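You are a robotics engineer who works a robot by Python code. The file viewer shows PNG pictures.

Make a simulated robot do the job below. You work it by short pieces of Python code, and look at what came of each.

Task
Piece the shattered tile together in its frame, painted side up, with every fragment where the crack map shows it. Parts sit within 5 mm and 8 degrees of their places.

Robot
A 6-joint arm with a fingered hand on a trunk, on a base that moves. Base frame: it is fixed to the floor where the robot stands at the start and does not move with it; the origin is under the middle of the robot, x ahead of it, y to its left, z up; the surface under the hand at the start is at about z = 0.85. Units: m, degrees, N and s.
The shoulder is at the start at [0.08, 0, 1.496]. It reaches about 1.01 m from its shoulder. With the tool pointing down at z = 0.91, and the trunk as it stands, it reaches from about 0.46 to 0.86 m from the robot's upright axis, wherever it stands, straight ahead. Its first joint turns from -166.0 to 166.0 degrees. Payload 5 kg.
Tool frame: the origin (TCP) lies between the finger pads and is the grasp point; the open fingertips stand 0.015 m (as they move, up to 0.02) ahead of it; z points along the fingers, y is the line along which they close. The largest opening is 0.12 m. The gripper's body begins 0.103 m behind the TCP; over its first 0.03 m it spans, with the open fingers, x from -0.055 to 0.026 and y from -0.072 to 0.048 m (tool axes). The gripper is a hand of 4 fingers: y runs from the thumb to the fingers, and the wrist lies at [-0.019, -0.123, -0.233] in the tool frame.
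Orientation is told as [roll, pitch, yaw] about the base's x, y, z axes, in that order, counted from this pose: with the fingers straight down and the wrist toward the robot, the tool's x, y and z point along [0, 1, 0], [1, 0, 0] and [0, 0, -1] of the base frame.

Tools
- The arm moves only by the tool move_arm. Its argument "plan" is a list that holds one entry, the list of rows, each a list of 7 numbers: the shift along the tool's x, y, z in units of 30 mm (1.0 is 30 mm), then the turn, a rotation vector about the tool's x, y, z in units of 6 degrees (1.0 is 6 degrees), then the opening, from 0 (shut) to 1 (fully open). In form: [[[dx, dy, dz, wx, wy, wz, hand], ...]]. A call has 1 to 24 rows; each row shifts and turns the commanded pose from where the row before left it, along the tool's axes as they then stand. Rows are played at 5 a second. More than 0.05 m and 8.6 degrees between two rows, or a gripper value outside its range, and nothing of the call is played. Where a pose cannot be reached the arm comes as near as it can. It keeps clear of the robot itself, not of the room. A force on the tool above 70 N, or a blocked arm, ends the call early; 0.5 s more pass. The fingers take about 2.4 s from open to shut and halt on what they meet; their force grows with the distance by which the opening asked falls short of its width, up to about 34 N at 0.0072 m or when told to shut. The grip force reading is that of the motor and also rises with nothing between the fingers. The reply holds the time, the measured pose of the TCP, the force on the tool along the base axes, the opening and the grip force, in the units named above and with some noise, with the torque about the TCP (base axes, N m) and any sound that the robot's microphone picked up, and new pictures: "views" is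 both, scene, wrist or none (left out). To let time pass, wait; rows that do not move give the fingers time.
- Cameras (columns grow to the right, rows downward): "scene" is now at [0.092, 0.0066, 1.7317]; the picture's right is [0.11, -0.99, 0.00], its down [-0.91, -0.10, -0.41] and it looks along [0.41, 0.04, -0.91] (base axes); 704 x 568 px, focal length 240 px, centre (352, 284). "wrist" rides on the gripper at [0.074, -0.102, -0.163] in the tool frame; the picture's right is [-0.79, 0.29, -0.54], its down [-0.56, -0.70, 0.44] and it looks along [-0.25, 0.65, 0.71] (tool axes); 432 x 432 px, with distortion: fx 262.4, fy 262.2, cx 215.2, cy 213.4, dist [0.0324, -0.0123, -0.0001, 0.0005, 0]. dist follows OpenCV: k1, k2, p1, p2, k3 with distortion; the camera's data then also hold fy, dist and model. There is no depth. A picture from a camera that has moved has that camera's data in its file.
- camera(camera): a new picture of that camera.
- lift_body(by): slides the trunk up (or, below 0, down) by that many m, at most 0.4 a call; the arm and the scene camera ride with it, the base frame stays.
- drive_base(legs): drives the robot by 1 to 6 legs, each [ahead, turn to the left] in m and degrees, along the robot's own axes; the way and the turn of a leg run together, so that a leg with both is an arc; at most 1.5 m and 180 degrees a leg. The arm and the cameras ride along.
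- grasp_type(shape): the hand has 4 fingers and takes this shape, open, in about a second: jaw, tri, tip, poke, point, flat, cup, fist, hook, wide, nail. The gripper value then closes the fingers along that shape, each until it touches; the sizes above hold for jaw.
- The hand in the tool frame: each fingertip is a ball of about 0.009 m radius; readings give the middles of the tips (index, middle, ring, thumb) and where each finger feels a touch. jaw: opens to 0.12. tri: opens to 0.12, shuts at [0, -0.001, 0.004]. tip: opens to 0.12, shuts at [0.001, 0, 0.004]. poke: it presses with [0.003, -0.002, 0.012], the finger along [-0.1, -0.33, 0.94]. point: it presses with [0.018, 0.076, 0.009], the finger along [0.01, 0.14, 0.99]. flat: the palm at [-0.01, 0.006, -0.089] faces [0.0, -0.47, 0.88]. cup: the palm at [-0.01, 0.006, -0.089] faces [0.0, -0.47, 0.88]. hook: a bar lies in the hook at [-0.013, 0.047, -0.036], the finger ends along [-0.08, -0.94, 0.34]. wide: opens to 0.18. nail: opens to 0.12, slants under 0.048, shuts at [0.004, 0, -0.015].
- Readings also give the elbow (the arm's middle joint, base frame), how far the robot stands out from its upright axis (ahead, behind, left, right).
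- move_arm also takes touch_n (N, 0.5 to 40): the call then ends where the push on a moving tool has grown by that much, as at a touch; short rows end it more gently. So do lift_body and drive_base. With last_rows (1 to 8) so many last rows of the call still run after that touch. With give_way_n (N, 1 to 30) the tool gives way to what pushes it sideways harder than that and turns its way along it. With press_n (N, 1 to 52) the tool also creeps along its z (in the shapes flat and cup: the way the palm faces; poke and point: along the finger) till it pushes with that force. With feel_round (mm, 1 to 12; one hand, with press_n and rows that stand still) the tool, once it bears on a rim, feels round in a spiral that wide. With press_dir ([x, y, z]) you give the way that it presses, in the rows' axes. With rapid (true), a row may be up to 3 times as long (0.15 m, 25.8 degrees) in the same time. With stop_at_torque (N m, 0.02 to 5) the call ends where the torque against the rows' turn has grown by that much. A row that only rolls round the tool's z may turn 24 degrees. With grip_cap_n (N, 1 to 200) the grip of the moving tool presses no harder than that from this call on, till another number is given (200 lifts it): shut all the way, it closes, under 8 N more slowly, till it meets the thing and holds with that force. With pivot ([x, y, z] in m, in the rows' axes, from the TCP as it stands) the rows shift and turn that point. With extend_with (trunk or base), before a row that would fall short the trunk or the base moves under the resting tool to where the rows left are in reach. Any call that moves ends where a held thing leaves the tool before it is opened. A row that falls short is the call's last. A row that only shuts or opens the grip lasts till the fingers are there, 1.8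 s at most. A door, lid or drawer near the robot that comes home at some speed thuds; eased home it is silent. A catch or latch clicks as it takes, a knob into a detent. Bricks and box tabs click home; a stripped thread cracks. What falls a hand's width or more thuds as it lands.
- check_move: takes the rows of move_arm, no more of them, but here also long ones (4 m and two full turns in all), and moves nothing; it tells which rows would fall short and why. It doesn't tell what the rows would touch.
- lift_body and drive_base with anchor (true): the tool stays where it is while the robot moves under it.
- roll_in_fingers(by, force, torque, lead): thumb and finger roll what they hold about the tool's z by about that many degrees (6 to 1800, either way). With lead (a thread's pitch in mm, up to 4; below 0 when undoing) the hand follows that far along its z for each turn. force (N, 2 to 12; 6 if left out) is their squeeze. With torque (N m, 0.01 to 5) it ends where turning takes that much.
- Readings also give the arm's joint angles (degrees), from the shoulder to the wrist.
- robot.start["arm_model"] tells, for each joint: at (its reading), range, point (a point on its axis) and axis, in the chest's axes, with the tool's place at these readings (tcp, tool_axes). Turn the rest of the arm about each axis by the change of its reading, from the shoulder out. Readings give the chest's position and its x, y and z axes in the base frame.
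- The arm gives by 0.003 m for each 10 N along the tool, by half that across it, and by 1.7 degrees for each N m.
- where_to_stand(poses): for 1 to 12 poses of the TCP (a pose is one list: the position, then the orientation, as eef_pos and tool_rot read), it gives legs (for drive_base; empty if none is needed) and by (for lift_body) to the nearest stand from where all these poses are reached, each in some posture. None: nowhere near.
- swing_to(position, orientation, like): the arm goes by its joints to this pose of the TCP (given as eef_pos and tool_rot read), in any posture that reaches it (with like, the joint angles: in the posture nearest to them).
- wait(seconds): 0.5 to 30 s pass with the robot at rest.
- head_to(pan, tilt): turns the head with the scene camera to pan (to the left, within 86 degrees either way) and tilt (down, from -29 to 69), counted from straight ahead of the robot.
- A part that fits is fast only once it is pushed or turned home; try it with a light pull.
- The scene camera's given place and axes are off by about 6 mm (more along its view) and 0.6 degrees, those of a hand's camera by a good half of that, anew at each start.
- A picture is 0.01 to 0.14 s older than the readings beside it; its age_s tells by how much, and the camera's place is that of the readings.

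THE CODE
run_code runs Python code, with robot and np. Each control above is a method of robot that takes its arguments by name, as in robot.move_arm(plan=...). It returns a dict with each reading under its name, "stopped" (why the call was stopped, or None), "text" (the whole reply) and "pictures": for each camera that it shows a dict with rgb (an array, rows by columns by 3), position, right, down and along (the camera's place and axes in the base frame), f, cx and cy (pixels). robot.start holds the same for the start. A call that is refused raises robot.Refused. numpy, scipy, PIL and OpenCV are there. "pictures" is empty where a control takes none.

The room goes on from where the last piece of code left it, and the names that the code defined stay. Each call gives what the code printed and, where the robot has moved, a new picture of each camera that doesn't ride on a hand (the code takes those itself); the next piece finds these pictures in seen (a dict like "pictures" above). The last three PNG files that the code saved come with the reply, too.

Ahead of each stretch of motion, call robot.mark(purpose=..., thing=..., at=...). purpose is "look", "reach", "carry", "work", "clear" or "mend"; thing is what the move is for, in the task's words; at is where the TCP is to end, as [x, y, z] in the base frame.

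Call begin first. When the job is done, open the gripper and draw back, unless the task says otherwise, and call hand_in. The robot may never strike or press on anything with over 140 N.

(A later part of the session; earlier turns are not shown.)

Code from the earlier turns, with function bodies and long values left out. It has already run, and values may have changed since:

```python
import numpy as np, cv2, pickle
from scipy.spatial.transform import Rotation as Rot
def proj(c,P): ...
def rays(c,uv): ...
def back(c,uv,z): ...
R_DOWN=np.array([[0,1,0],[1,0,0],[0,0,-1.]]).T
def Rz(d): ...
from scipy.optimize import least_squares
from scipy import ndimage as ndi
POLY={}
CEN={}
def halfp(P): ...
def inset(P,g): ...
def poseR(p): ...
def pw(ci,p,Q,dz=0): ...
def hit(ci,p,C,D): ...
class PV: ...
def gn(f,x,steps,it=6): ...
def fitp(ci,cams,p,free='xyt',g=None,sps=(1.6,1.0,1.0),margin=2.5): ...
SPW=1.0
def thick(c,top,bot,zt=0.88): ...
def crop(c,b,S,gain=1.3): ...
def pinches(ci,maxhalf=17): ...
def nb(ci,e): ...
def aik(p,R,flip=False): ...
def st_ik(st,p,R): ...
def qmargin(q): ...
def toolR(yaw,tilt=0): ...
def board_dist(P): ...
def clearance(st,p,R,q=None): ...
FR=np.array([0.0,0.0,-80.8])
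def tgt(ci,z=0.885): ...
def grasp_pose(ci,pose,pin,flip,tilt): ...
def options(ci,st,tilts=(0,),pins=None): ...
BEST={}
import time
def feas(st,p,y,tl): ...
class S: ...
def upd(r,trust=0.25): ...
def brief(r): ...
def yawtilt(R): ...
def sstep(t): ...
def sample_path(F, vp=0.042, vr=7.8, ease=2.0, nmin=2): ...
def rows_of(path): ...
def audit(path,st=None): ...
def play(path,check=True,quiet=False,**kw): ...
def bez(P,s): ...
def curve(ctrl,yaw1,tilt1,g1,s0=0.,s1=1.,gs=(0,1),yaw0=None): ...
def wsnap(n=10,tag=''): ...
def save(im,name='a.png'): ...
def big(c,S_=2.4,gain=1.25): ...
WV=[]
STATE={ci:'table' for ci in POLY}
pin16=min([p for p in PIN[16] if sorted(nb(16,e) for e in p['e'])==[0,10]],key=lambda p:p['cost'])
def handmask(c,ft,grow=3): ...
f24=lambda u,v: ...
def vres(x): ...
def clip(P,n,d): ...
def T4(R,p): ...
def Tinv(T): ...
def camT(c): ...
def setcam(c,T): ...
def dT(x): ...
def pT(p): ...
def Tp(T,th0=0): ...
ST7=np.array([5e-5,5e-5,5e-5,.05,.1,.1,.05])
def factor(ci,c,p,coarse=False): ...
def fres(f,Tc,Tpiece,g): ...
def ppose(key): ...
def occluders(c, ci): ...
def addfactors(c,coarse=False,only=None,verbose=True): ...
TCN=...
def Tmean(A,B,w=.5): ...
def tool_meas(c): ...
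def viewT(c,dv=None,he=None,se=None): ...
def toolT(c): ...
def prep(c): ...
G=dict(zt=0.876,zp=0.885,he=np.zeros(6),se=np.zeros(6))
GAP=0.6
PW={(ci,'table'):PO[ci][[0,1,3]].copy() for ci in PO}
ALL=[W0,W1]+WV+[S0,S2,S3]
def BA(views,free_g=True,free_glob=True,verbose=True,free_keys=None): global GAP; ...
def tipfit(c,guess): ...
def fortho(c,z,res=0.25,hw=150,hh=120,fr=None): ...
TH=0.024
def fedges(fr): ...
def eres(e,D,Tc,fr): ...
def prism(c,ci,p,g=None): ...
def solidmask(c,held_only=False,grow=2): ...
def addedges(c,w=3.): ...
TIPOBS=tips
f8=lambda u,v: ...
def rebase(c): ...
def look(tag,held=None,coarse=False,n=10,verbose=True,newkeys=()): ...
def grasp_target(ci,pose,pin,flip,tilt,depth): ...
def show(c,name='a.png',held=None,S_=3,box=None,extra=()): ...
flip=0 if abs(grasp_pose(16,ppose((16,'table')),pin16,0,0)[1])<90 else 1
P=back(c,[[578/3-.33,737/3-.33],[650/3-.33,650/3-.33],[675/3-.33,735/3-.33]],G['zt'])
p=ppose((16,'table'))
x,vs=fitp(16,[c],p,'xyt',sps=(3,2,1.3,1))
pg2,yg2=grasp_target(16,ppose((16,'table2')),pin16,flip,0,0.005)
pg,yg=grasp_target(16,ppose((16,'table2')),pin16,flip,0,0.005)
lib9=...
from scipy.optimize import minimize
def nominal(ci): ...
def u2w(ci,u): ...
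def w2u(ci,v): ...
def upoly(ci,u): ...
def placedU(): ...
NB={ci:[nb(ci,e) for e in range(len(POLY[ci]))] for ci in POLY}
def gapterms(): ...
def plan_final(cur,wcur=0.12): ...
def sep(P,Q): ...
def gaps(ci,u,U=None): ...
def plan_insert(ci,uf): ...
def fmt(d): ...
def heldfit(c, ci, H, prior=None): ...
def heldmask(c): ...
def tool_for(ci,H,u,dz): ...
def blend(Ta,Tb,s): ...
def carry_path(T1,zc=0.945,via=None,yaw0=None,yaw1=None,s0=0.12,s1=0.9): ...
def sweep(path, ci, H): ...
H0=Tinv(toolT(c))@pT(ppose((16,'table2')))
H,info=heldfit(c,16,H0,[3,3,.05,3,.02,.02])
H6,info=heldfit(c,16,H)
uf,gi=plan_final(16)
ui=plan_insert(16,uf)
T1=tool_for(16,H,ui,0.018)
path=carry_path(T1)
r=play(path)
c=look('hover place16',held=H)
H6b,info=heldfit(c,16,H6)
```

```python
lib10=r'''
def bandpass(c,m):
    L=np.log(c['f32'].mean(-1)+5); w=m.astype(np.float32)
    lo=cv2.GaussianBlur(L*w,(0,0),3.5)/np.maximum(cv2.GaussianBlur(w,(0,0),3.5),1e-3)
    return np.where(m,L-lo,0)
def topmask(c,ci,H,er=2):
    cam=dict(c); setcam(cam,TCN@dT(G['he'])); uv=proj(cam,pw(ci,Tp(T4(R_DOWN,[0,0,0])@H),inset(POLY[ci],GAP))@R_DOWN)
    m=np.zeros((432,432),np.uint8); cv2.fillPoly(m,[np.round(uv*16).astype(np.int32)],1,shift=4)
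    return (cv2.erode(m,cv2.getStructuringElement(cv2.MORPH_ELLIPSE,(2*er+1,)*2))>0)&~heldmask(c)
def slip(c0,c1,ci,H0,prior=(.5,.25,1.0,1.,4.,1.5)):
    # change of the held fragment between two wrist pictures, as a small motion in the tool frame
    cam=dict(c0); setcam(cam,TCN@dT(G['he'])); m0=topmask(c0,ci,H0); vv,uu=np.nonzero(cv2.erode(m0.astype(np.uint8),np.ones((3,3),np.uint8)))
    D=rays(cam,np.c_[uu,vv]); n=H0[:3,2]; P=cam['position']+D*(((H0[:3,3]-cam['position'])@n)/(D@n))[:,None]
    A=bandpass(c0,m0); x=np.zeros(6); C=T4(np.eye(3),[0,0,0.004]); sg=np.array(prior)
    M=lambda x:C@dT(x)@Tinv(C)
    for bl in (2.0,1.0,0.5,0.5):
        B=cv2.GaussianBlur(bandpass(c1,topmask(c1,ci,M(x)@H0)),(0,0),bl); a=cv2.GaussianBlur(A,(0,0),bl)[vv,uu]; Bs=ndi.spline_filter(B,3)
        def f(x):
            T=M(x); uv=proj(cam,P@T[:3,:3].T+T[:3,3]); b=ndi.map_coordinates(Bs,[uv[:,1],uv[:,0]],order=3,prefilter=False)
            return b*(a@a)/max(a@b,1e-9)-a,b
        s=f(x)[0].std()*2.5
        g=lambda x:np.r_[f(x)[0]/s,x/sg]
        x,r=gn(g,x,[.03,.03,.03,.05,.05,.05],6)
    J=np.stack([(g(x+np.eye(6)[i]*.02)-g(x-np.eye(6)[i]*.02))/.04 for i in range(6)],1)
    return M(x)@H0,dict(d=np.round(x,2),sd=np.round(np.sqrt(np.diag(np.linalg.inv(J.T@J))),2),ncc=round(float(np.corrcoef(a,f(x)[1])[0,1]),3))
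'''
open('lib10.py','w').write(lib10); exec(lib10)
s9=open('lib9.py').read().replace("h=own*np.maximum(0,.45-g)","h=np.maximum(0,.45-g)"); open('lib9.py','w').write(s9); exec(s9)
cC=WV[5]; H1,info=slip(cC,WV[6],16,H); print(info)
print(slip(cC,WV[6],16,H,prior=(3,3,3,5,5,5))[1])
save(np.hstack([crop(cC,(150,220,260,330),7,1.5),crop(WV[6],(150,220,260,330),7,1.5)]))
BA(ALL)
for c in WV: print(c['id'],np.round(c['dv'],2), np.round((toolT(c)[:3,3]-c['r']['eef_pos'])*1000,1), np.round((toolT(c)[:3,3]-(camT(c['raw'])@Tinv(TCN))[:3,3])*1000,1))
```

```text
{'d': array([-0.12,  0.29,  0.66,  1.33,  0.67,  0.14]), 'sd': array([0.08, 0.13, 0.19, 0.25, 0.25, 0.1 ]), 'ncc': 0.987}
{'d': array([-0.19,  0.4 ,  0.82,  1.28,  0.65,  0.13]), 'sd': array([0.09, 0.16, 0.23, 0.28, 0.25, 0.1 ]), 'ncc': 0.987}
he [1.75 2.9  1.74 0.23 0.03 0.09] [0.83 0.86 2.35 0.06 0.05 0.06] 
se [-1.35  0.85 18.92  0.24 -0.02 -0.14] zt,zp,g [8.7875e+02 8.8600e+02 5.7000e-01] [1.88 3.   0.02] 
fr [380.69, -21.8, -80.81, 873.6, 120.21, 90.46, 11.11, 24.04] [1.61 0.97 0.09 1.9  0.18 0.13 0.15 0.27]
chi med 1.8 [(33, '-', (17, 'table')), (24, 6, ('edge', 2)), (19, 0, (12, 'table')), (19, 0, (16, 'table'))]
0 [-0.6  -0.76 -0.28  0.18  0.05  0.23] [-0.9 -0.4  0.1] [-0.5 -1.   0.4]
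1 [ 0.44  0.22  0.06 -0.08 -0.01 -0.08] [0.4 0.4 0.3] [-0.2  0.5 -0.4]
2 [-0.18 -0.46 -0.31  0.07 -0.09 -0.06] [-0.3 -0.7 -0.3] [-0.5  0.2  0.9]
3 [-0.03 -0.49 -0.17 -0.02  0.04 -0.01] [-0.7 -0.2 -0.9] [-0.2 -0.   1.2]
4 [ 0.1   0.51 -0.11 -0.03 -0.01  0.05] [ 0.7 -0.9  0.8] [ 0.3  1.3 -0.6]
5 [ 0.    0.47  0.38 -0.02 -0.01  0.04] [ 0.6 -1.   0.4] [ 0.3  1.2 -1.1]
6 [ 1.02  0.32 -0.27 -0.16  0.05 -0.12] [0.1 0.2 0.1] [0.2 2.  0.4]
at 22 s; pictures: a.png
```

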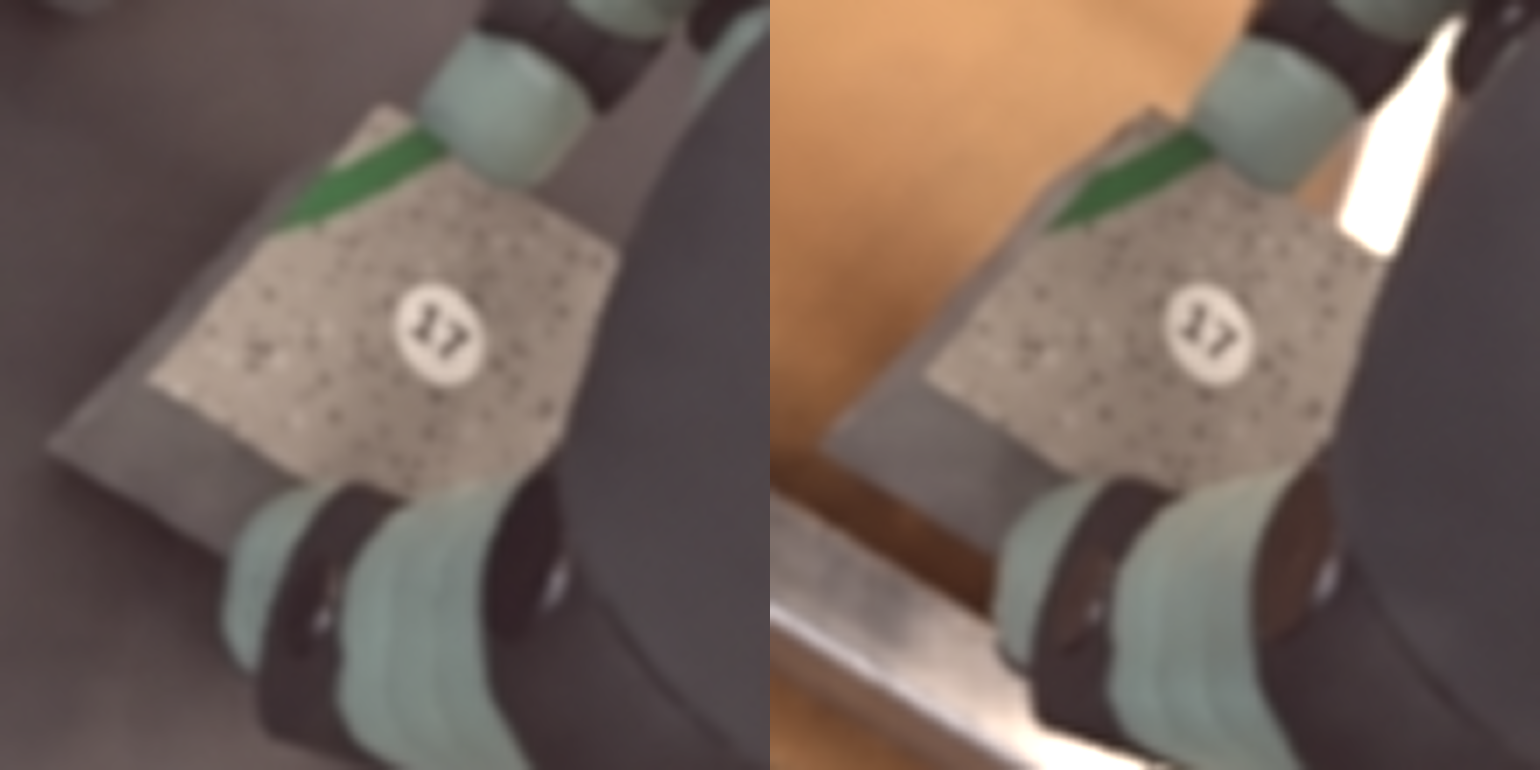

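```python
G['zp']=G['fr'][3]/1000+0.012; ZP0=[G['zp'],2]
def heldpose(cC,c,ci,key):
    H0=Tinv(toolT(cC))@pT(ppose(key)); H,i1=heldfit(cC,ci,H0,[3,3,.05,3,.02,.02]); H1,i2=slip(cC,c,ci,H)
    print('closure',i1,'\nslip',i2); return H1
def where(c,ci,H):
    p=Tp(toolT(c)@H,FR[2]); u=w2u(ci,p[[0,1,3]]); pb=pw(ci,p,CEN[ci],-TH); ub=w2u(ci,np.r_[pb[:2],p[3]])
    print('held u',np.round(u,2),'bottom',np.round(ub[:2],2),'dz %.1f'%((p[2]-G['zp'])*1000),'tilt',np.round(p[4:],2),fmt(gaps(ci,ub))); return u,p[2]-G['zp']
def place_path(ci,H,ui,uf,dz_in,dz_end):
    # level and centre above the gap, go down, and ease sideways once inside
    T0=T4(S.R,S.p); dz0=(T0@H)[2,3]-G['zp']; path=[]; Ta=tool_for(ci,H,ui,dz0)
    err=np.linalg.norm((Ta@H)[:2,3]-(T0@H)[:2,3])
    d1=max(dz_in+0.0015,dz0-0.003)
    path.append((*blend(T0,tool_for(ci,H,ui,min(d1,dz0)),1),S.g))
    n=max(2,int(np.ceil((min(d1,dz0)-dz_end)/0.0045)))
    for k in range(1,n+1):
        dz=min(d1,dz0)+(dz_end-min(d1,dz0))*k/n; s=sstep((dz_in-0.002-dz)/(dz_in-0.002-dz_end))
        T=tool_for(ci,H,ui+(uf-ui)*s,dz); path.append((T[:3,3],T[:3,:3],S.g))
    return path
c=WV[6]; H=heldpose(cC,c,16,(16,'table2')); print(rebase(c)); where(c,16,H)
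uf,gi=plan_final(16); ui=plan_insert(16,uf); print(uf,gi,fmt(gaps(16,uf)),ui,fmt(gaps(16,ui)))
path=place_path(16,H,ui,uf,0.012,0.001); print(np.round([p[0] for p in path],4))
r=play(path,touch_n=3); print(S.dev,S.drot)
c=look('down16',held=H); H=heldpose(cC,c,16,(16,'table2')); where(c,16,H); show(c,held=H,S_=7,box=(130,190,290,360))
```

```text
closure {'d': array([ 0.45,  0.18, -0.  ,  0.06,  0.  ,  0.  ]), 'sd': array([0.09, 0.05, 0.05, 0.18, 0.02, 0.02]), 'e': 6.0, 'frac': np.float64(0.84)} 
slip {'d': array([-0.13,  0.3 ,  0.63,  1.31,  0.71,  0.14]), 'sd': array([0.08, 0.13, 0.19, 0.25, 0.25, 0.1 ]), 'ncc': 0.987}
(array([ 1.6, -1.1, -0.1]), array([ 0.08, -0.22,  0.28]))
held u [-0.52  4.2   0.23] bottom [-0.83  3.77] dz 16.9 tilt [0.55 1.14] {'R': 1.52, 'B': 4.69}
[ 3.33325737e-01 -5.80756141e-01  4.33910793e-04] (np.float64(0.44644594556472345), np.float64(1.3710171581995043)) {'R': 0.45, 'B': 0.45} [-2.06561662e+00  1.80840771e+00  2.06308849e-04] {'R': 2.85, 'B': 2.84}
[[ 0.331  -0.1259  0.9008]
 [ 0.331  -0.1259  0.8965]
 [ 0.33   -0.1274  0.8923]
 [ 0.3291 -0.1286  0.888 ]]
{'t': 23.7, 'eef_pos': [0.3293, -0.1276, 0.8882], 'tool_rot': [-1.0, -1.2, 10.6], 'contact_force': [1.3, 0.3, 1.4], 'moment': [0.0, -0.04, 0.03], 'finger_gap': 0.0413, 'finger_force': 12.1, 'joint angles': [28.2, -3.6, 0.0, 105.5, 23.4, -71.5, -40.4]} 
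    touch: [[-0.0003, 0.0233, 0.005], -, -, [0.0008, -0.0226, 0.0028]]
    joints allow a turn about the tool's z of: [130.0, -90.0]
[0.00024195 0.00104112 0.00023936] [-0.36195476  0.09232465 -0.08858823]
  1: d(-0.0,-0.1,-0.3) e5 f1.4  19: d(0.0,0.0,0.0) e4 f1.3
chi med 0.5 [(23, 7, ('edge', 2)), (14, 7, (1, 'table')), (6, 7, (19, 'table')), (1, 7, ('edge', 5))]
view 7 dv [ 1.04 -0.35  0.16 -0.06  0.1   0.02] sd [0.13 0.08 0.13 0.07 0.02 0.03] edges [0, 2, 3, 4, 5, 7, 8]
closure {'d': array([ 0.45,  0.18, -0.  ,  0.06,  0.  ,  0.  ]), 'sd': array([0.09, 0.05, 0.05, 0.18, 0.02, 0.02]), 'e': 6.0, 'frac': np.float64(0.84)} 
slip {'d': array([-0.05,  0.56,  0.5 ,  1.59,  1.01,  0.18]), 'sd': array([0.07, 0.12, 0.18, 0.23, 0.22, 0.09]), 'ncc': 0.988}
held u [-1.06 -0.08 -0.18] bottom [-1.09 -0.25] dz 1.8 tilt [-0.    0.41] {'R': 1.79, 'B': 0.71}
at 24 s; pictures: scene, a.png
```

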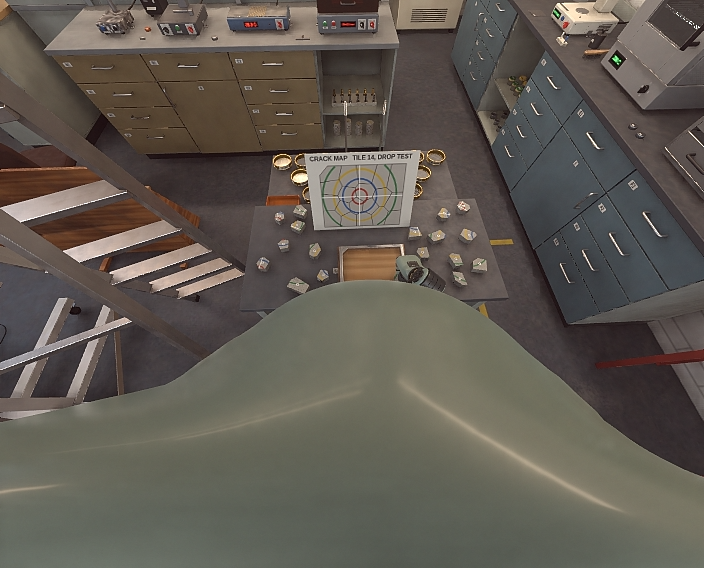

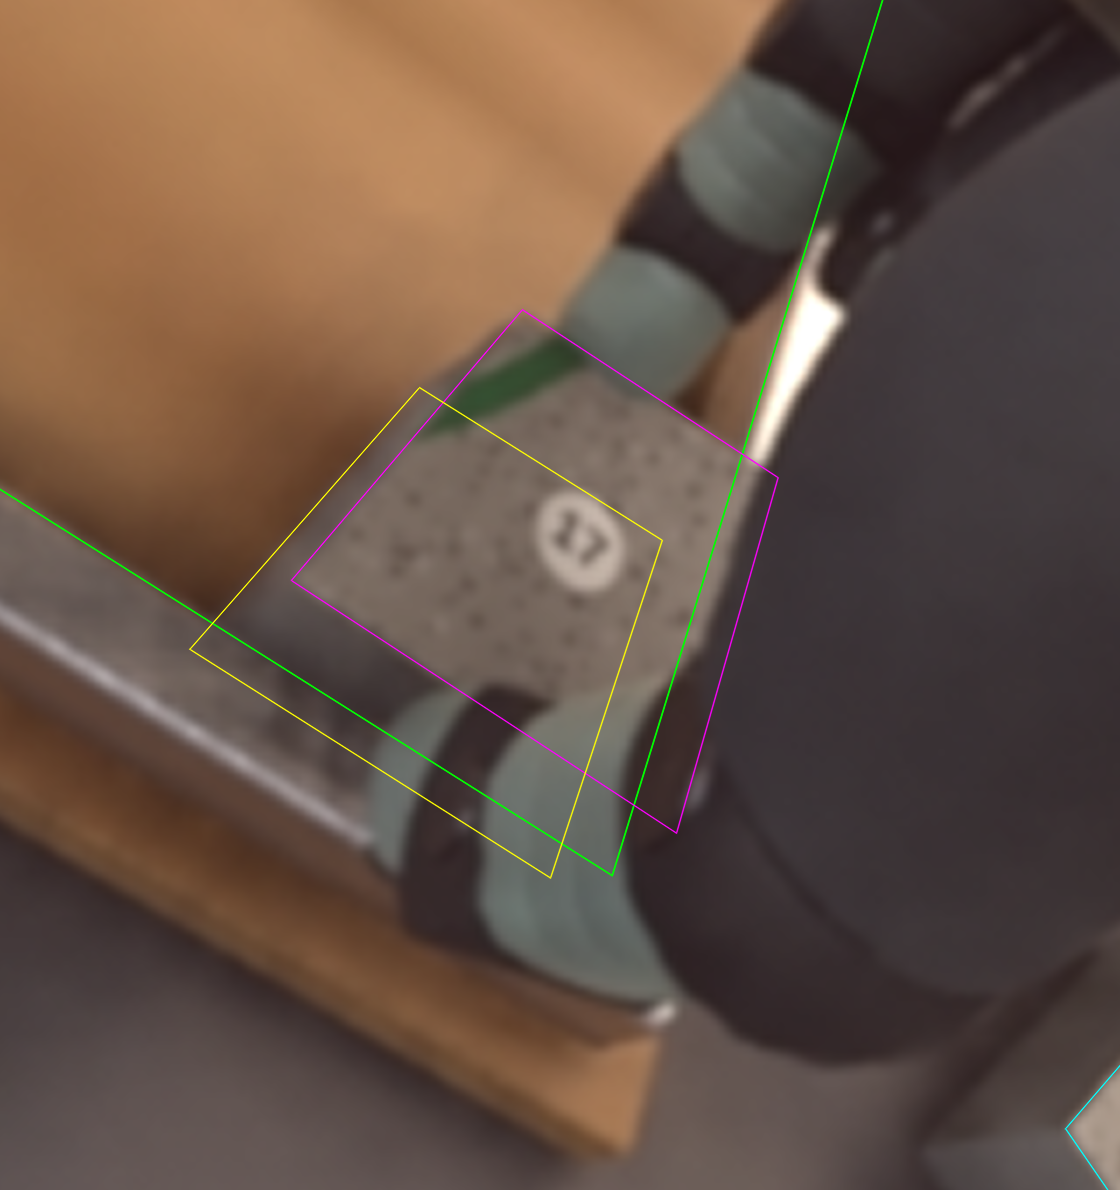

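```python
c=WV[7]; print(rebase(c))
T=tool_for(16,H,np.array([0.45,-0.2,0]),0.0016)
r=play([(*blend(T4(S.R,S.p),T,1),S.g)]*3,check=False); print(S.dev,S.drot)
c=look('down16b',held=H); H=heldpose(cC,c,16,(16,'table2')); where(c,16,H)
```

```text
(array([-0. ,  1.1,  0.6]), array([-0.16,  0.05, -0.12]))
{'t': 24.4, 'eef_pos': [0.328, -0.1284, 0.8888], 'tool_rot': [-0.9, -2.0, 10.6], 'contact_force': [3.2, 2.2, 1.3], 'moment': [0.01, -0.02, 0.0], 'finger_gap': 0.0405, 'finger_force': 11.8, 'joint angles': [28.6, -3.9, 0.0, 105.7, 24.1, -71.1, -40.9]} 
    mean force: [3.12, 1.74, 0.69]
    touch: [[0.0012, 0.0234, 0.0046], -, -, [-0.0003, -0.0221, 0.0029]]
    joints allow a turn about the tool's z of: [130.0, -90.0]
[-0.0011894   0.00039898  0.00038133] [ 0.13372476 -0.34377693 -0.12088634]
  1: d(-0.0,-0.0,-0.1) e5 f1.4  19: d(0.0,-0.0,-0.0) e4 f1.3
chi med 0.6 [(21, 8, ('edge', 2)), (11, 8, (1, 'table')), (6, 8, (19, 'table')), (2, 8, ('edge', 5))]
view 8 dv [ 0.99 -0.08 -0.13 -0.05  0.01  0.01] sd [0.14 0.08 0.13 0.07 0.02 0.03] edges [0, 2, 3, 4, 5, 7, 8]
closure {'d': array([ 0.45,  0.18, -0.  ,  0.06,  0.  ,  0.  ]), 'sd': array([0.09, 0.05, 0.05, 0.18, 0.02, 0.02]), 'e': 6.0, 'frac': np.float64(0.84)} 
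slip {'d': array([0.16, 0.85, 0.09, 1.82, 0.49, 0.18]), 'sd': array([0.08, 0.14, 0.2 , 0.25, 0.25, 0.1 ]), 'ncc': 0.985}
held u [-0.86 -0.64 -0.24] bottom [-0.68 -0.62] dz 2.3 tilt [-0.42 -0.13] {'R': 1.35, 'B': 0.32}
at 24 s; pictures: scene
```

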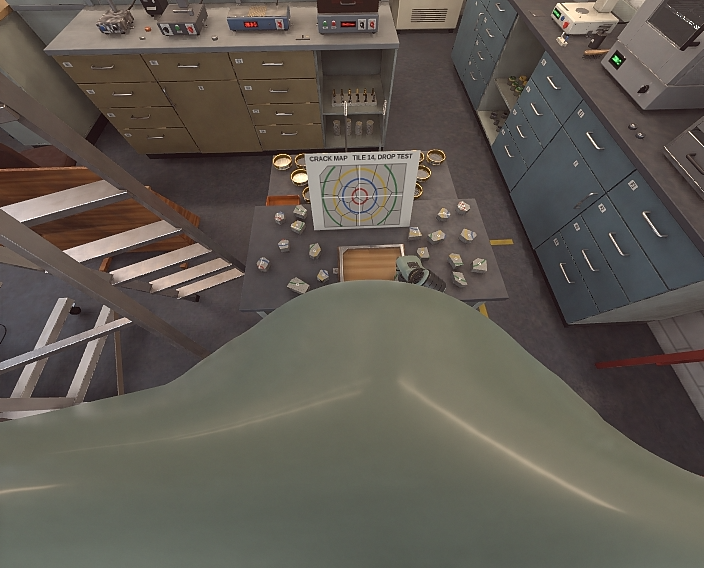

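```python
robot.mark(purpose='clear',thing='fragment 16 (near right corner of the tile)',at=(S.p+[0,0,0.05]).tolist())
g=(pin16['w']+10)/120
r=play([(S.p.copy(),S.R.copy(),g)],check=False); print(r['fingertips'])
STATE[16]='placed'; PW[(16,'placed')]=u2w(16,np.array([-0.5,-0.5,0]))
c=look('released16',newkeys=[(16,'placed')]); print(w2u(16,PW[(16,'placed')]))
p=S.p.copy()
r=play(sample_path(curve([p+[0,0,0.03],p+[-0.005,0.01,0.055],p+[-0.01,0.045,0.06]],10,0,0.55,gs=(0.4,1)),vp=0.03,ease=1.5))
c=look('after16',newkeys=[(16,'placed')]); print(w2u(16,PW[(16,'placed')]))
ZP0=[G['zp'],4]; BA(ALL); print(w2u(16,PW[(16,'placed')]),fmt(gaps(16,w2u(16,PW[(16,'placed')]))))
show(c)
```

```text
{'t': 26.5, 'eef_pos': [0.3275, -0.1286, 0.8889], 'tool_rot': [-0.9, -1.7, 10.6], 'contact_force': [0.3, 0.2, -0.2], 'moment': [0.0, 0.03, -0.02], 'finger_gap': 0.0544, 'finger_force': 0.1, 'joint angles': [28.6, -3.9, 0.0, 105.8, 23.9, -71.2, -40.9]} 
    mean force: [0.59, 0.37, -0.05]
    joints allow a turn about the tool's z of: [130.0, -90.0]
[[0.0002, 0.0373, 0.0045], [-0.0103, -0.004, -0.0557], [-0.0329, -0.0084, -0.0652], [0.0005, -0.0389, 0.0044]]
  1: d(-0.0,-0.0,-0.2) e4 f1.4  16: d(0.0,0.0,0.0) e4 f1.0  19: d(0.0,-0.0,-0.0) e4 f1.3
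chi med 0.5 [(24, 9, ('edge', 2)), (10, 9, (16, 'placed')), (10, 9, (1, 'table')), (5, 9, (19, 'table'))]
view 9 dv [ 0.98 -0.11 -0.13 -0.08 -0.01 -0.01] sd [0.14 0.08 0.13 0.07 0.02 0.03] edges [0, 2, 3, 4, 5, 7, 8]
[-0.4156924   0.83919671 -0.53450672]
{'t': 28.0, 'eef_pos': [0.3192, -0.0824, 0.9499], 'tool_rot': [0.0, 0.0, 10.0], 'contact_force': [0.6, -0.1, -0.3], 'moment': [0.02, -0.03, 0.0], 'finger_gap': 0.0653, 'finger_force': 0.1, 'joint angles': [22.0, -5.3, 0.0, 118.0, 18.8, -80.5, -29.7]} 
    joints allow a turn about the tool's z of: [100.0, -70.0]
  1: d(0.1,0.1,-0.1) e4 f1.4  6: d(-0.2,0.1,0.5) e4 f1.7  15: d(0.0,0.0,0.3) e5 f0.9  17: d(-0.0,-0.1,0.2) e3 f1.4  19: d(0.1,0.0,-0.0) e5 f1.4
chi med 2.3 [(35, 10, (17, 'table')), (25, 10, ('edge', 2)), (17, 10, (6, 'table')), (11, 10, (1, 'table'))]
view 10 dv [-0.53 -0.71  0.24 -0.12 -0.16 -0.  ] sd [0.11 0.08 0.08 0.05 0.01 0.02] edges [0, 2, 3, 4, 5, 7, 8]
[-0.4156924   0.83919671 -0.53450672]
he [1.61 2.89 2.54 0.26 0.04 0.06] [0.82 0.83 2.07 0.05 0.05 0.05] 
se [-1.370e+00 -5.200e-01  1.874e+01  1.800e-01 -1.000e-02 -1.700e-01] zt,zp,g [8.7811e+02 8.8725e+02 5.7000e-01] [1.64 1.91 0.02] 
fr [381.51, -22.13, -80.84, 872.67, 120.38, 90.32, 11.36, 23.76] [1.49 0.91 0.07 1.65 0.15 0.1  0.11 0.23]
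chi med 1.9 [(35, '-', (17, 'table')), (34, 10, (17, 'table')), (20, 0, (12, 'table')), (19, 0, (16, 'table'))]
[-0.74614493 -0.40085498 -0.61086486] {'R': 1.43, 'B': 0.25}
at 28 s; pictures: scene, a.png
```

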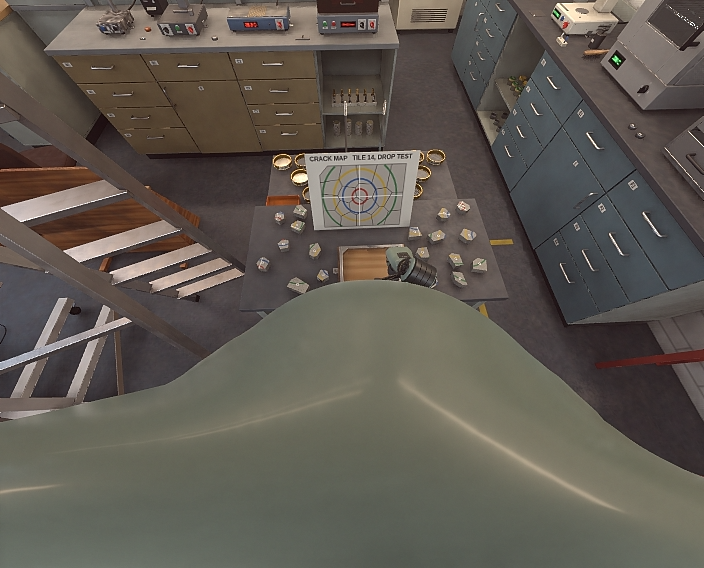

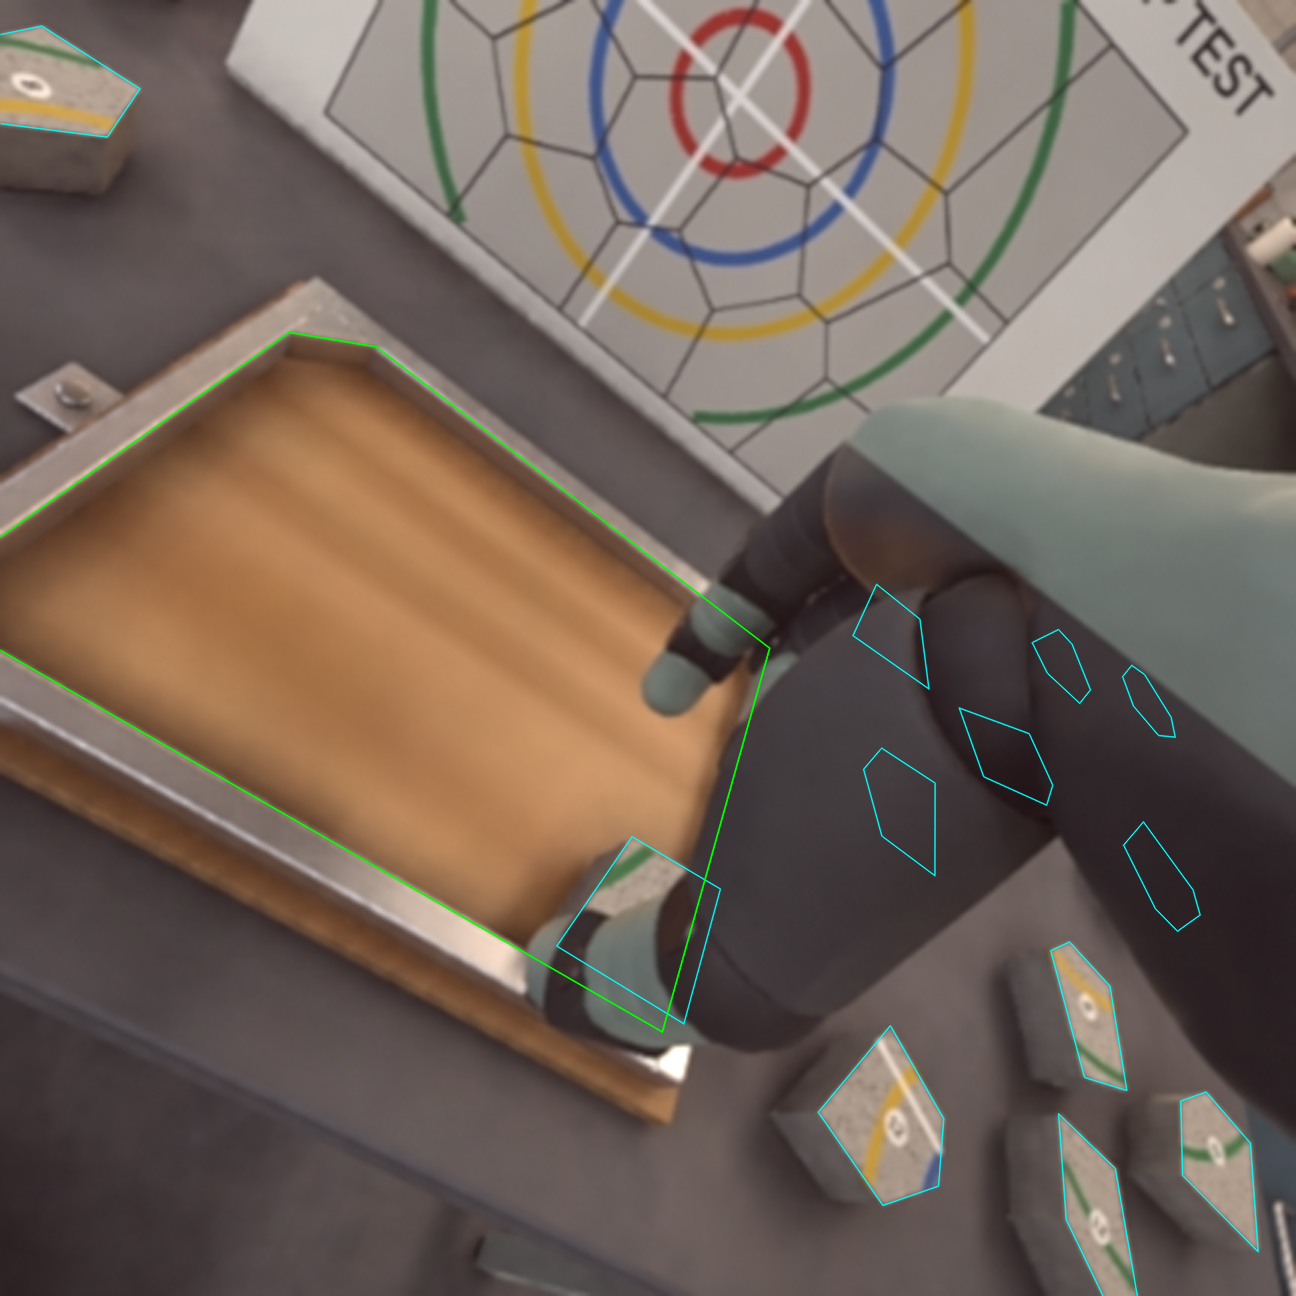

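```python
c=WV[10]; save(crop(c,(70,85,150,145),14,1.5),'a.png')
rows_=[]
for c in ALL:
    if 'dist' not in c: continue
    for k,f in c['F'].items():
        if f['frac']<0.9: continue
        p=ppose(k); x,vs=fitp(k[0],[c],p,'xytg',sps=(1,)); v=vs[0]
        # per-edge offsets
        Q=hit(k[0],x[:6],v.C,v.D); d0=v.d.copy(); n=len(d0)
        def fe(z): v.d=d0-z; return np.r_[v.res(x[:6],x[6]),z*3]
        z,_=gn(fe,np.zeros(n),np.full(n,.05),4); v.d=d0
        for e in range(n):
            near=(v.E[:,e]>0)&(np.abs(Q@v.N[e]-v.d[e])<3*v.se[:,e].mean())
            if near.sum()>60:
                nw=poseR(x[:6])@np.r_[v.N[e],0]; facing=nw@(c['position']-p[:3])>0.02
                rows_.append((v.se[:,e].mean(),x[6]+z[e],NB[k[0]][e]==0,facing))
rows_=np.array(rows_,float)
for nm,m in (('all',rows_[:,0]>0),('rim',rows_[:,2]>0),('inner',rows_[:,2]==0),('facing',rows_[:,3]>0),('away',rows_[:,3]==0)):
    R_=rows_[m]; s=least_squares(lambda a:(a[0]-a[1]*R_[:,0]-R_[:,1])/R_[:,0],[.6,0],loss='soft_l1',f_scale=.1); print(nm,len(R_),np.round(s.x,3),'rms px',np.round(np.std(s.fun),3))
```

```text
all 244 [0.759 0.153] rms px 0.103
rim 45 [0.699 0.132] rms px 0.067
inner 199 [0.767 0.154] rms px 0.108
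facing 105 [0.76  0.161] rms px 0.083
away 139 [0.754 0.143] rms px 0.114
at 28 s; pictures: a.png
```

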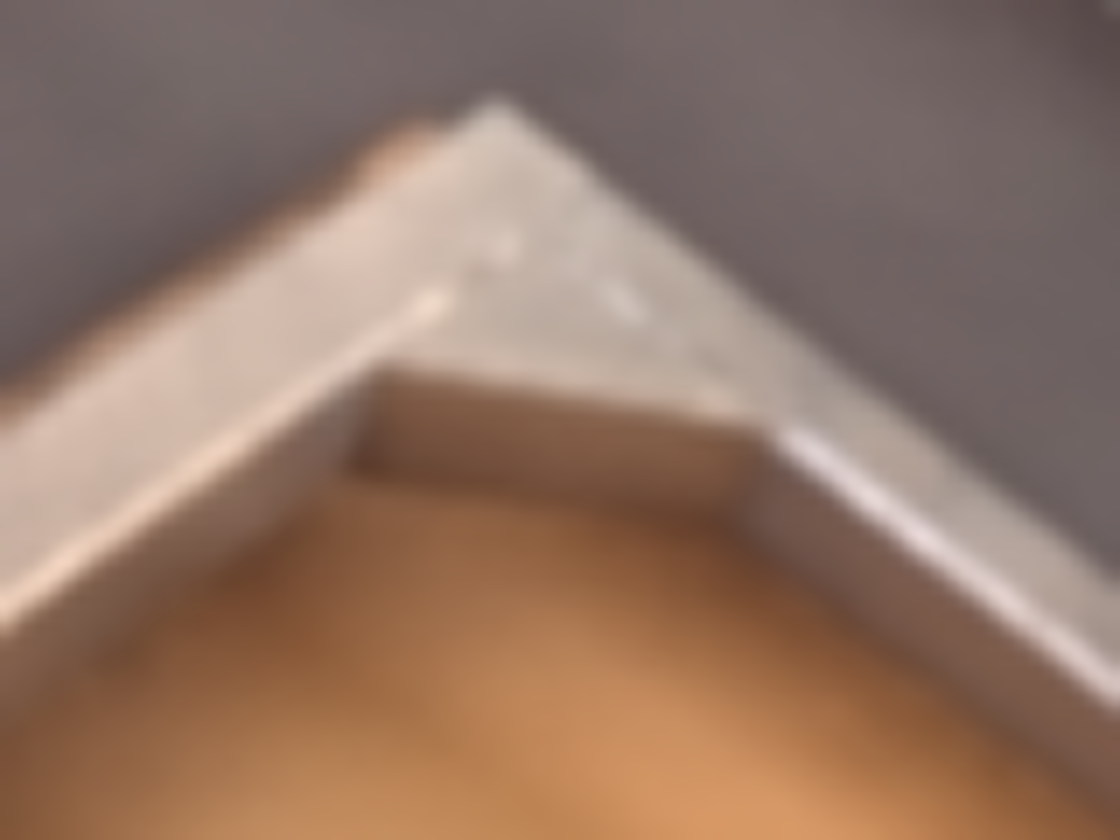

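```python
f14=lambda u,v:np.array([70+(u+.5)/14-.5,85+(v+.5)/14-.5])
print(thick(WV[10],f14(375,365),f14(350,472),G['fr'][3]/1000),thick(WV[10],f14(770,432),f14(735,532),G['fr'][3]/1000))
s3=open('lib3.py').read().replace("Phi((s.d-g-Q@s.N.T)/(sp*s.se))","Phi((s.d-g+s.bias*s.se-Q@s.N.T)/(sp*s.se))").replace("s.ci=ci;s.c=c;","s.bias=0.15 if 'dist' in c else 0.1;s.ci=ci;s.c=c;")
open('lib3.py','w').write(s3); exec(s3)
s7=open('lib7.py').read().replace("pts.append(uv[ok][i]+t0*N[ok][i])","pts.append(uv[ok][i]+(t0+0.2)*N[ok][i])").replace("(0.3 if e<5 else 0.5)","(0.4 if e<5 else 0.6)")
open('lib7.py','w').write(s7); tips=list(TIPOBS); exec(s7); TIPOBS=tips
GAP=0.75; SPW=0.92
t0=time.time()
for c in ALL:
    addfactors(c,only=[k[0] for k in c['F']],verbose=False)
    if 'dist' in c: addedges(c,2.5)
WV[5]['F'].pop((16,'table2'),None)
ZP0=[G['zt']+0.008,3]; BA(ALL); print(time.time()-t0)
print(w2u(16,PW[(16,'placed')]),fmt(gaps(16,w2u(16,PW[(16,'placed')]))))
for c in WV: print(c['id'],np.round(c['dv'],2), np.round((toolT(c)[:3,3]-c['r']['eef_pos'])*1000,1), np.round((toolT(c)[:3,3]-(camT(c['raw'])@Tinv(TCN))[:3,3])*1000,1))
```

```text
(np.float64(0.0122), np.float64(0.542231755775901)) (np.float64(0.012400000000000001), np.float64(0.4607978257724512))
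he [1.51 3.28 2.36 0.31 0.08 0.04] [0.81 0.83 1.98 0.05 0.04 0.05] 
se [-2.    1.01 18.76  0.27  0.04 -0.2 ] zt,zp,g [8.7832e+02 8.8741e+02 7.7000e-01] [1.56 1.74 0.01] 
fr [381.39, -22.29, -80.84, 872.85, 120.57, 90.57, 10.96, 23.84] [1.45 0.91 0.08 1.56 0.18 0.12 0.13 0.3 ]
chi med 1.5 [(20, 10, (17, 'table')), (19, '-', (17, 'table')), (19, 0, (12, 'table')), (18, 1, (16, 'table'))]
25.75179696083069
[-0.79748847 -0.51009205 -0.52452408] {'R': 1.91, 'B': 0.63}
0 [-0.36 -0.8  -0.34  0.2   0.04  0.25] [-0.9 -0.2  0.2] [-0.6 -0.7  0.5]
1 [ 0.4   0.15  0.21 -0.06 -0.   -0.08] [0.4 0.4 0.1] [-0.2  0.5 -0.6]
2 [-0.19 -0.43 -0.15  0.09 -0.07 -0.05] [-0.3 -0.7 -0.4] [-0.5  0.2  0.7]
3 [-0.03 -0.44  0.05 -0.03  0.07  0.  ] [-0.7 -0.2 -1.1] [-0.2 -0.   1. ]
4 [ 0.09  0.6   0.02 -0.02 -0.    0.06] [ 0.8 -0.9  0.7] [ 0.4  1.3 -0.7]
5 [-0.01  0.54  0.5  -0.01  0.    0.05] [ 0.7 -1.   0.3] [ 0.4  1.2 -1.3]
6 [ 0.45  0.54 -0.39 -0.13  0.06 -0.13] [ 0.4 -0.4  0.3] [0.5 1.4 0.5]
7 [ 0.45 -0.13  0.09 -0.01  0.12 -0.  ] [ 0.1 -0.2  0.6] [-0.5  1.1 -0.7]
8 [ 0.41  0.13 -0.2  -0.    0.03 -0.01] [ 0.6 -0.   0. ] [-0.5  0.9  0.4]
9 [ 0.41  0.1  -0.21 -0.04  0.   -0.02] [0.6 0.  0. ] [-0.6  0.8  0.4]
10 [-0.81 -0.65 -0.18 -0.03 -0.13 -0.  ] [-0.9 -1.7 -0.8] [-0.1 -0.2  1.1]
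at 28 s; pictures: none, as the robot has not moved
```

```python
lib11=r'''
def key(ci): return (ci,STATE[ci])
def tgt(ci,z=None): v=nominal(ci); return np.r_[v[:2],G['zp'],v[2],0,0]
def pdist(P,q):
    N,d=halfp(P)
    if (N@q-d).max()<0: return 0.
    A=P;B=np.roll(P,-1,0); t=np.clip(((q-A)*(B-A)).sum(1)/((B-A)**2).sum(1),0,1)
    return np.linalg.norm(A+t[:,None]*(B-A)-q,axis=1).min()
def finger_room(ci,pin,extra=8):
    pose=ppose(key(ci)); m=1
    for b,sg in zip(pin['B'],(-1,1)):
        q=pw(ci,pose,b+sg*extra*pin['ax'])[:2]
        for cj in POLY:
            if cj!=ci and STATE[cj].startswith('table'): m=min(m,pdist(pw(cj,ppose(key(cj)),POLY[cj])[:,:2],q)-0.011)
    return m
def stop_height(ci,H,u,ft,extra=0.0055):
    T=tool_for(ci,H,u,0); need=0; who=None; a,b=G['fr'][4:6]
    for tip,sg in ((ft[0],1),(ft[3],-1)):
        for ex_ in (0,extra+.002):
            P=(T@np.r_[tip[0]*0,tip[1]+sg*ex_,0.0053 if sg>0 else 0.0045,1])[:3]
            for cj,s in STATE.items():
                if cj!=ci and s.startswith('placed'):
                    l=max(0,pdist(pw(cj,ppose((cj,s)),inset(POLY[cj],GAP))[:,:2],P[:2])-0.0025)
                    if l<0.009:
                        h=G['zp']+np.sqrt(.009**2-l*l)+0.001-P[2]
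                        if h>need: need,who=h,cj
            q=Rz(FR[2])[:2,:2].T@(P[:2]-FR[:2])*1000; l=max(0,min(a-abs(q[0]),b-abs(q[1]),(a+b-24-q[1]+q[0])/2**.5)-2)/1000
            if l<0.009:
                h=G['zp']-0.012+np.sqrt(.009**2-l*l)+0.0003-P[2]
                if h>need: need,who=h,'rim'
    return need,who
def opts(ci,st=None,st1=None,tilts=(0,10,-10,20,-20),n=5,pr=True):
    st=S.st if st is None else st; st1=st if st1 is None else st1; out=[]
    for pin in BEST[ci]:
        fr_=finger_room(ci,pin)
        for flip in (0,1):
            p0,y0=grasp_pose(ci,ppose(key(ci)),pin,flip,0); p1,y1=grasp_pose(ci,tgt(ci),pin,flip,0)
            for tl in tilts:
                m0=min(qmargin(st_ik(st,p0+[0,0,dz],toolR(y0,tl))) for dz in (0,0.045)); m1=min(qmargin(st_ik(st1,p1+[0,0,dz],toolR(y1,tl))) for dz in (0,0.04))
                if min(m0,m1)<0: continue
                cl=[clearance(st,p0,toolR(y0,tl)),clearance(st1,p1,toolR(y1,tl))]; cb_=min(c[0] for c in cl); ce=min(c[1] for c in cl)
                if cb_<0.008 or ce<0.02: continue
                out.append(dict(ci=ci,pin=pin,flip=flip,tilt=tl,y0=y0,y1=y1,m0=m0,m1=m1,cb=cb_,fr=fr_,cost=pin['cost']+(tl/14)**2+.5*max(0,1-min(m0,m1)/3)+max(0,.003-fr_)*1000))
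    out.sort(key=lambda o:o['cost'])
    if pr:
        for i,o in enumerate(out[:n]): print(ci,i,'c%.1f nb%s dev%.0f off%.0f mg%.0f w%.0f tl%d %d>%d m%.0f,%.0f board%.3f room%.3f'%(o['cost'],[NB[ci][e] for e in o['pin']['e']],o['pin']['dev'],o['pin']['off'],o['pin']['mg'],o['pin']['w'],o['tilt'],o['y0'],o['y1'],o['m0'],o['m1'],o['cb'],o['fr']))
    return out
def path_len(path): return np.linalg.norm(np.diff([S.p]+[p[0] for p in path],axis=0),axis=1).sum()
def best_path(make,p1):
    p0=S.p; best=None; mid=(p0[:2]+p1[:2])/2; rad=mid-np.array(S.st[:2]); rad/=np.linalg.norm(rad)
    for bow in (0,.06,-.06,.12,-.12,.2):
        for s0,s1 in ((.1,.9),(.05,.65),(.35,.95)):
            path=make([mid+bow*rad] if bow else None,s0,s1); a=audit(path)
            sc=a['n']+10*path_len(path)+(50+10*-a['margin'] if a['margin']<-1 else max(0,2-a['margin']))+max(0,.012-a['board'])*3000+max(0,a['dq']-14)*.6
            if best is None or sc<best[0]: best=(sc,path,a,bow,s0)
        if bow==0 and best[2]['margin']>3 and best[2]['board']>.015 and best[2]['dq']<15: break
    print('path',best[2],'bow',best[3],'s0',best[4]); return best[1],best[2]
def name(ci): return 'fragment for map cell %d'%ci
def reach_path(o,zc=0.935,hover=0.03):
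    ci=o['ci']; pg,yg=grasp_target(ci,ppose(key(ci)),o['pin'],o['flip'],o['tilt'],DEPTH); p1=pg+[0,0,hover]; p0=S.p.copy(); up=lambda p,z:np.r_[p[:2],z]
    low=p0[2]<zc-0.015
    def make(via,s0,s1):
        ctrl=([up(p0,zc),up(p0,zc+.01)] if low else [])+([np.r_[v,zc+.01] for v in via] if via else [])+[up(p1,zc+.01),up(p1,zc),p1]
        return sample_path(curve(ctrl,yg,o['tilt'],(o['pin']['w']+15)/120,s0+(.08 if low else -.05),s1,gs=(.3,.8)),vp=lambda s:0.018+0.026*min(1,s/.2 if low else 1,(1-s)/.2))
    return best_path(make,p1)+(pg,)
def find(c,ci):
    # is the fragment still where it was?
    k=key(ci)
    if k in c['F']:
        f=c['F'][k]; d=np.linalg.norm(f['x'][:2]-ppose(k)[:2])
        if d<0.003: return True
    return False
def reach(o,**kw):
    path,a,pg=reach_path(o,**kw); assert a['margin']>-2.5 and a['board']>0.005,a
    robot.mark(purpose='reach',thing=name(o['ci']),at=pg.tolist()); r=play(path,quiet=True); assert not r['stopped']
    c=look('hover%d'%o['ci'],newkeys=[key(o['ci'])]); print('rebase',rebase(c)); return c
def grip(o,force=None):
    ci=o['ci']; c=WV[-1]; assert find(c,ci),'fragment not where expected'
    pg,yg=grasp_target(ci,ppose(key(ci)),o['pin'],o['flip'],o['tilt'],DEPTH)
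    robot.mark(purpose='reach',thing=name(ci),at=pg.tolist())
    r=play(sample_path(curve([pg+[0,0,0.015],pg],yg,o['tilt'],S.g),vp=0.012,ease=1),touch_n=4,quiet=True); assert not r['stopped']
    c=look('at%d'%ci,verbose=False,n=6); assert find(c,ci),'fragment not where expected'
    print('grasp error mm',np.round((toolT(c)[:3,3]-pg)*1000,1))
    r=play([(S.p.copy(),S.R.copy(),0.0)],check=False,grip_cap_n=force or FORCE); k=key(ci); STATE[ci]='held'
    H0=Tinv(toolT(c))@pT(ppose(k)); c=look('closed%d'%ci,held=H0,verbose=False,n=16); c['key']=k
    H,info=heldfit(c,ci,Tinv(toolT(c))@pT(ppose(k)),[3,3,.05,3,.02,.02]); c['held']=H; print('closure',info,'w',round(o['pin']['w'],1))
    S.cC=c; S.H=H; S.o=o; rebase(c); return c
def carry(zc=0.945,dz=0.029):
    o=S.o; ci=o['ci']; uf,gi=plan_final(ci); ui=plan_insert(ci,uf); T1=tool_for(ci,S.H,ui,dz)
    path,a=best_path(lambda via,s0,s1:carry_path(T1,zc,via,s0=s0+.03,s1=s1),T1[:3,3]); sw=sweep(path,ci,S.H); print('sweep',sw)
    assert a['margin']>-2.5 and a['board']>0.005 and sw>0.0035,a
    robot.mark(purpose='carry',thing=name(ci),at=tool_for(ci,S.H,uf,0)[:3,3].tolist()); r=play(path); assert not r['stopped']
    return measure('hoverplace%d'%ci)
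def measure(tag,reb=True):
    ci=S.o['ci']; c=look(tag,held=S.H,n=16,newkeys=[key(k) for k in NB[ci] if k and STATE[k].startswith('placed')] if FREE_NB else [])
    S.H,i2=slip(S.cC,c,ci,S.cC['held']); c['held']=S.H; print('slip',i2)
    if reb: print('rebase',rebase(c))
    S.u,S.dz=where(c,ci,S.H); return c
def plan_place():
    ci=S.o['ci']; uf,gi=plan_final(ci); ui=plan_insert(ci,uf); h,who=stop_height(ci,S.H,uf,np.array(S.r['fingertips']))
    print('final',np.round(uf,2),fmt(gaps(ci,uf)),'later gaps',np.round(gi,2),'| insert',np.round(ui,2),fmt(gaps(ci,ui)),'| stop',round(h,4),who)
    return ui,uf,h
def release(extra=10):
    ci=S.o['ci']; robot.mark(purpose='clear',thing=name(ci),at=(S.p+[0,0,0.04]).tolist())
    r=play([(S.p.copy(),S.R.copy(),(S.o['pin']['w']+extra)/120)],check=False)
    n=sum(1 for k in PW if k[0]==ci and k[1].startswith('placed')); STATE[ci]='placed'+(str(n) if n else ''); PW[key(ci)]=u2w(ci,S.u)
    c=look('released%d'%ci,newkeys=[key(ci)]); u=w2u(ci,PW[key(ci)]); print('seated u',np.round(u,2),fmt(gaps(ci,u)),'fit' if key(ci) in c['F'] else 'NO FIT'); return c
'''
open('lib11.py','w').write(lib11); exec(lib11)
DEPTH=0.005; FORCE=12; FREE_NB=False
for ci in (15,5,18,19,17,3,4,6): opts(ci,n=3)
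```

```text
15 0 c1.8 nb[19, 16] dev11 off-3 mg8 w44 tl0 109>-82 m17,10 board0.082 room0.062
15 1 c2.3 nb[19, 16] dev11 off-3 mg8 w44 tl-10 109>-82 m20,3 board0.096 room0.062
15 2 c2.4 nb[19, 16] dev15 off-2 mg9 w45 tl0 113>-78 m15,12 board0.077 room0.063
5 0 c0.2 nb[0, 4] dev5 off0 mg25 w45 tl0 -21>94 m14,8 board0.114 room0.038
5 1 c0.7 nb[0, 4] dev5 off0 mg25 w45 tl-10 -21>94 m13,10 board0.124 room0.038
5 2 c0.8 nb[0, 4] dev9 off0 mg27 w45 tl0 -25>90 m15,9 board0.112 room0.035
18 0 c0.4 nb[19, 17] dev3 off0 mg13 w47 tl0 10>-83 m36,1 board0.097 room0.030
18 1 c0.5 nb[19, 17] dev7 off0 mg15 w48 tl0 14>-79 m37,4 board0.095 room0.030
18 2 c0.6 nb[19, 17] dev3 off0 mg13 w47 tl10 10>-83 m37,9 board0.099 room0.030
19 0 c2.0 nb[0, 14] dev13 off0 mg9 w45 tl0 -128>-3 m1,4 board0.187 room0.063
19 1 c2.1 nb[0, 14] dev13 off0 mg9 w45 tl10 -128>-3 m6,4 board0.206 room0.063
19 2 c2.3 nb[15, 18] dev12 off0 mg14 w48 tl-10 -28>95 m15,1 board0.228 room0.057
17 0 c1.1 nb[18, 0] dev7 off0 mg11 w52 tl10 -10>-87 m6,2 board0.242 room0.054
17 1 c2.1 nb[18, 0] dev11 off4 mg8 w52 tl0 1>-75 m11,2 board0.234 room0.061
17 2 c4.2 nb[18, 0] dev15 off6 mg7 w53 tl0 5>-71 m1,4 board0.243 room0.061
3 0 c1.5 nb[4, 2] dev12 off0 mg19 w46 tl0 -79>95 m11,9 board0.022 room0.009
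3 1 c2.0 nb[4, 2] dev12 off0 mg19 w46 tl10 -79>95 m29,5 board0.045 room0.009
3 2 c2.7 nb[4, 2] dev16 off0 mg17 w46 tl0 -83>91 m3,10 board0.015 room0.007
4 0 c0.6 nb[5, 3] dev3 off0 mg24 w42 tl-10 27>-93 m13,5 board0.063 room0.047
4 1 c1.0 nb[5, 3] dev7 off0 mg23 w42 tl-10 23>-97 m17,4 board0.058 room0.049
4 2 c1.0 nb[5, 3] dev7 off0 mg22 w42 tl-10 31>-89 m7,7 board0.068 room0.044
6 0 c3.5 nb[2, 0] dev13 off-6 mg7 w58 tl0 35>-68 m10,11 board0.143 room0.007
6 1 c4.0 nb[2, 0] dev13 off-6 mg7 w58 tl-10 35>-68 m31,6 board0.121 room0.007
6 2 c4.2 nb[2, 0] dev17 off-4 mg8 w59 tl-10 39>-64 m27,7 board0.131 room0.010
at 28 s; pictures: none, as the robot has not moved
```

```python
o=opts(15,pr=False)[0]
c=reach(o); show(c)
```

```text
path {'n': 17, 'margin': 9.6, 'board': 0.095, 'elbow': 0.122, 'dq': 7} bow 0 s0 0.05
  5: d(-0.0,0.0,0.0) e4 f1.3  7: d(-0.6,-0.4,0.1) e5 f1.6  10: d(0.0,-0.1,0.2) e4 f1.5  12: d(0.0,0.0,-0.1) e4 f1.2  15: d(-0.0,0.0,0.0) e4 f1.1
chi med 6.1 [(89, 11, (7, 'table')), (14, 11, (12, 'table')), (10, 11, (10, 'table')), (9, 11, (5, 'table'))]
view 11 dv [-1.43  0.6   0.31 -0.07 -0.03  0.01] sd [0.06 0.04 0.08 0.04 0.02 0.02] edges [4, 8]
rebase (array([ 1.4, -0.3, -0.6]), array([-0.12,  0.22,  0.06]))
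at 32 s; pictures: scene, a.png
```

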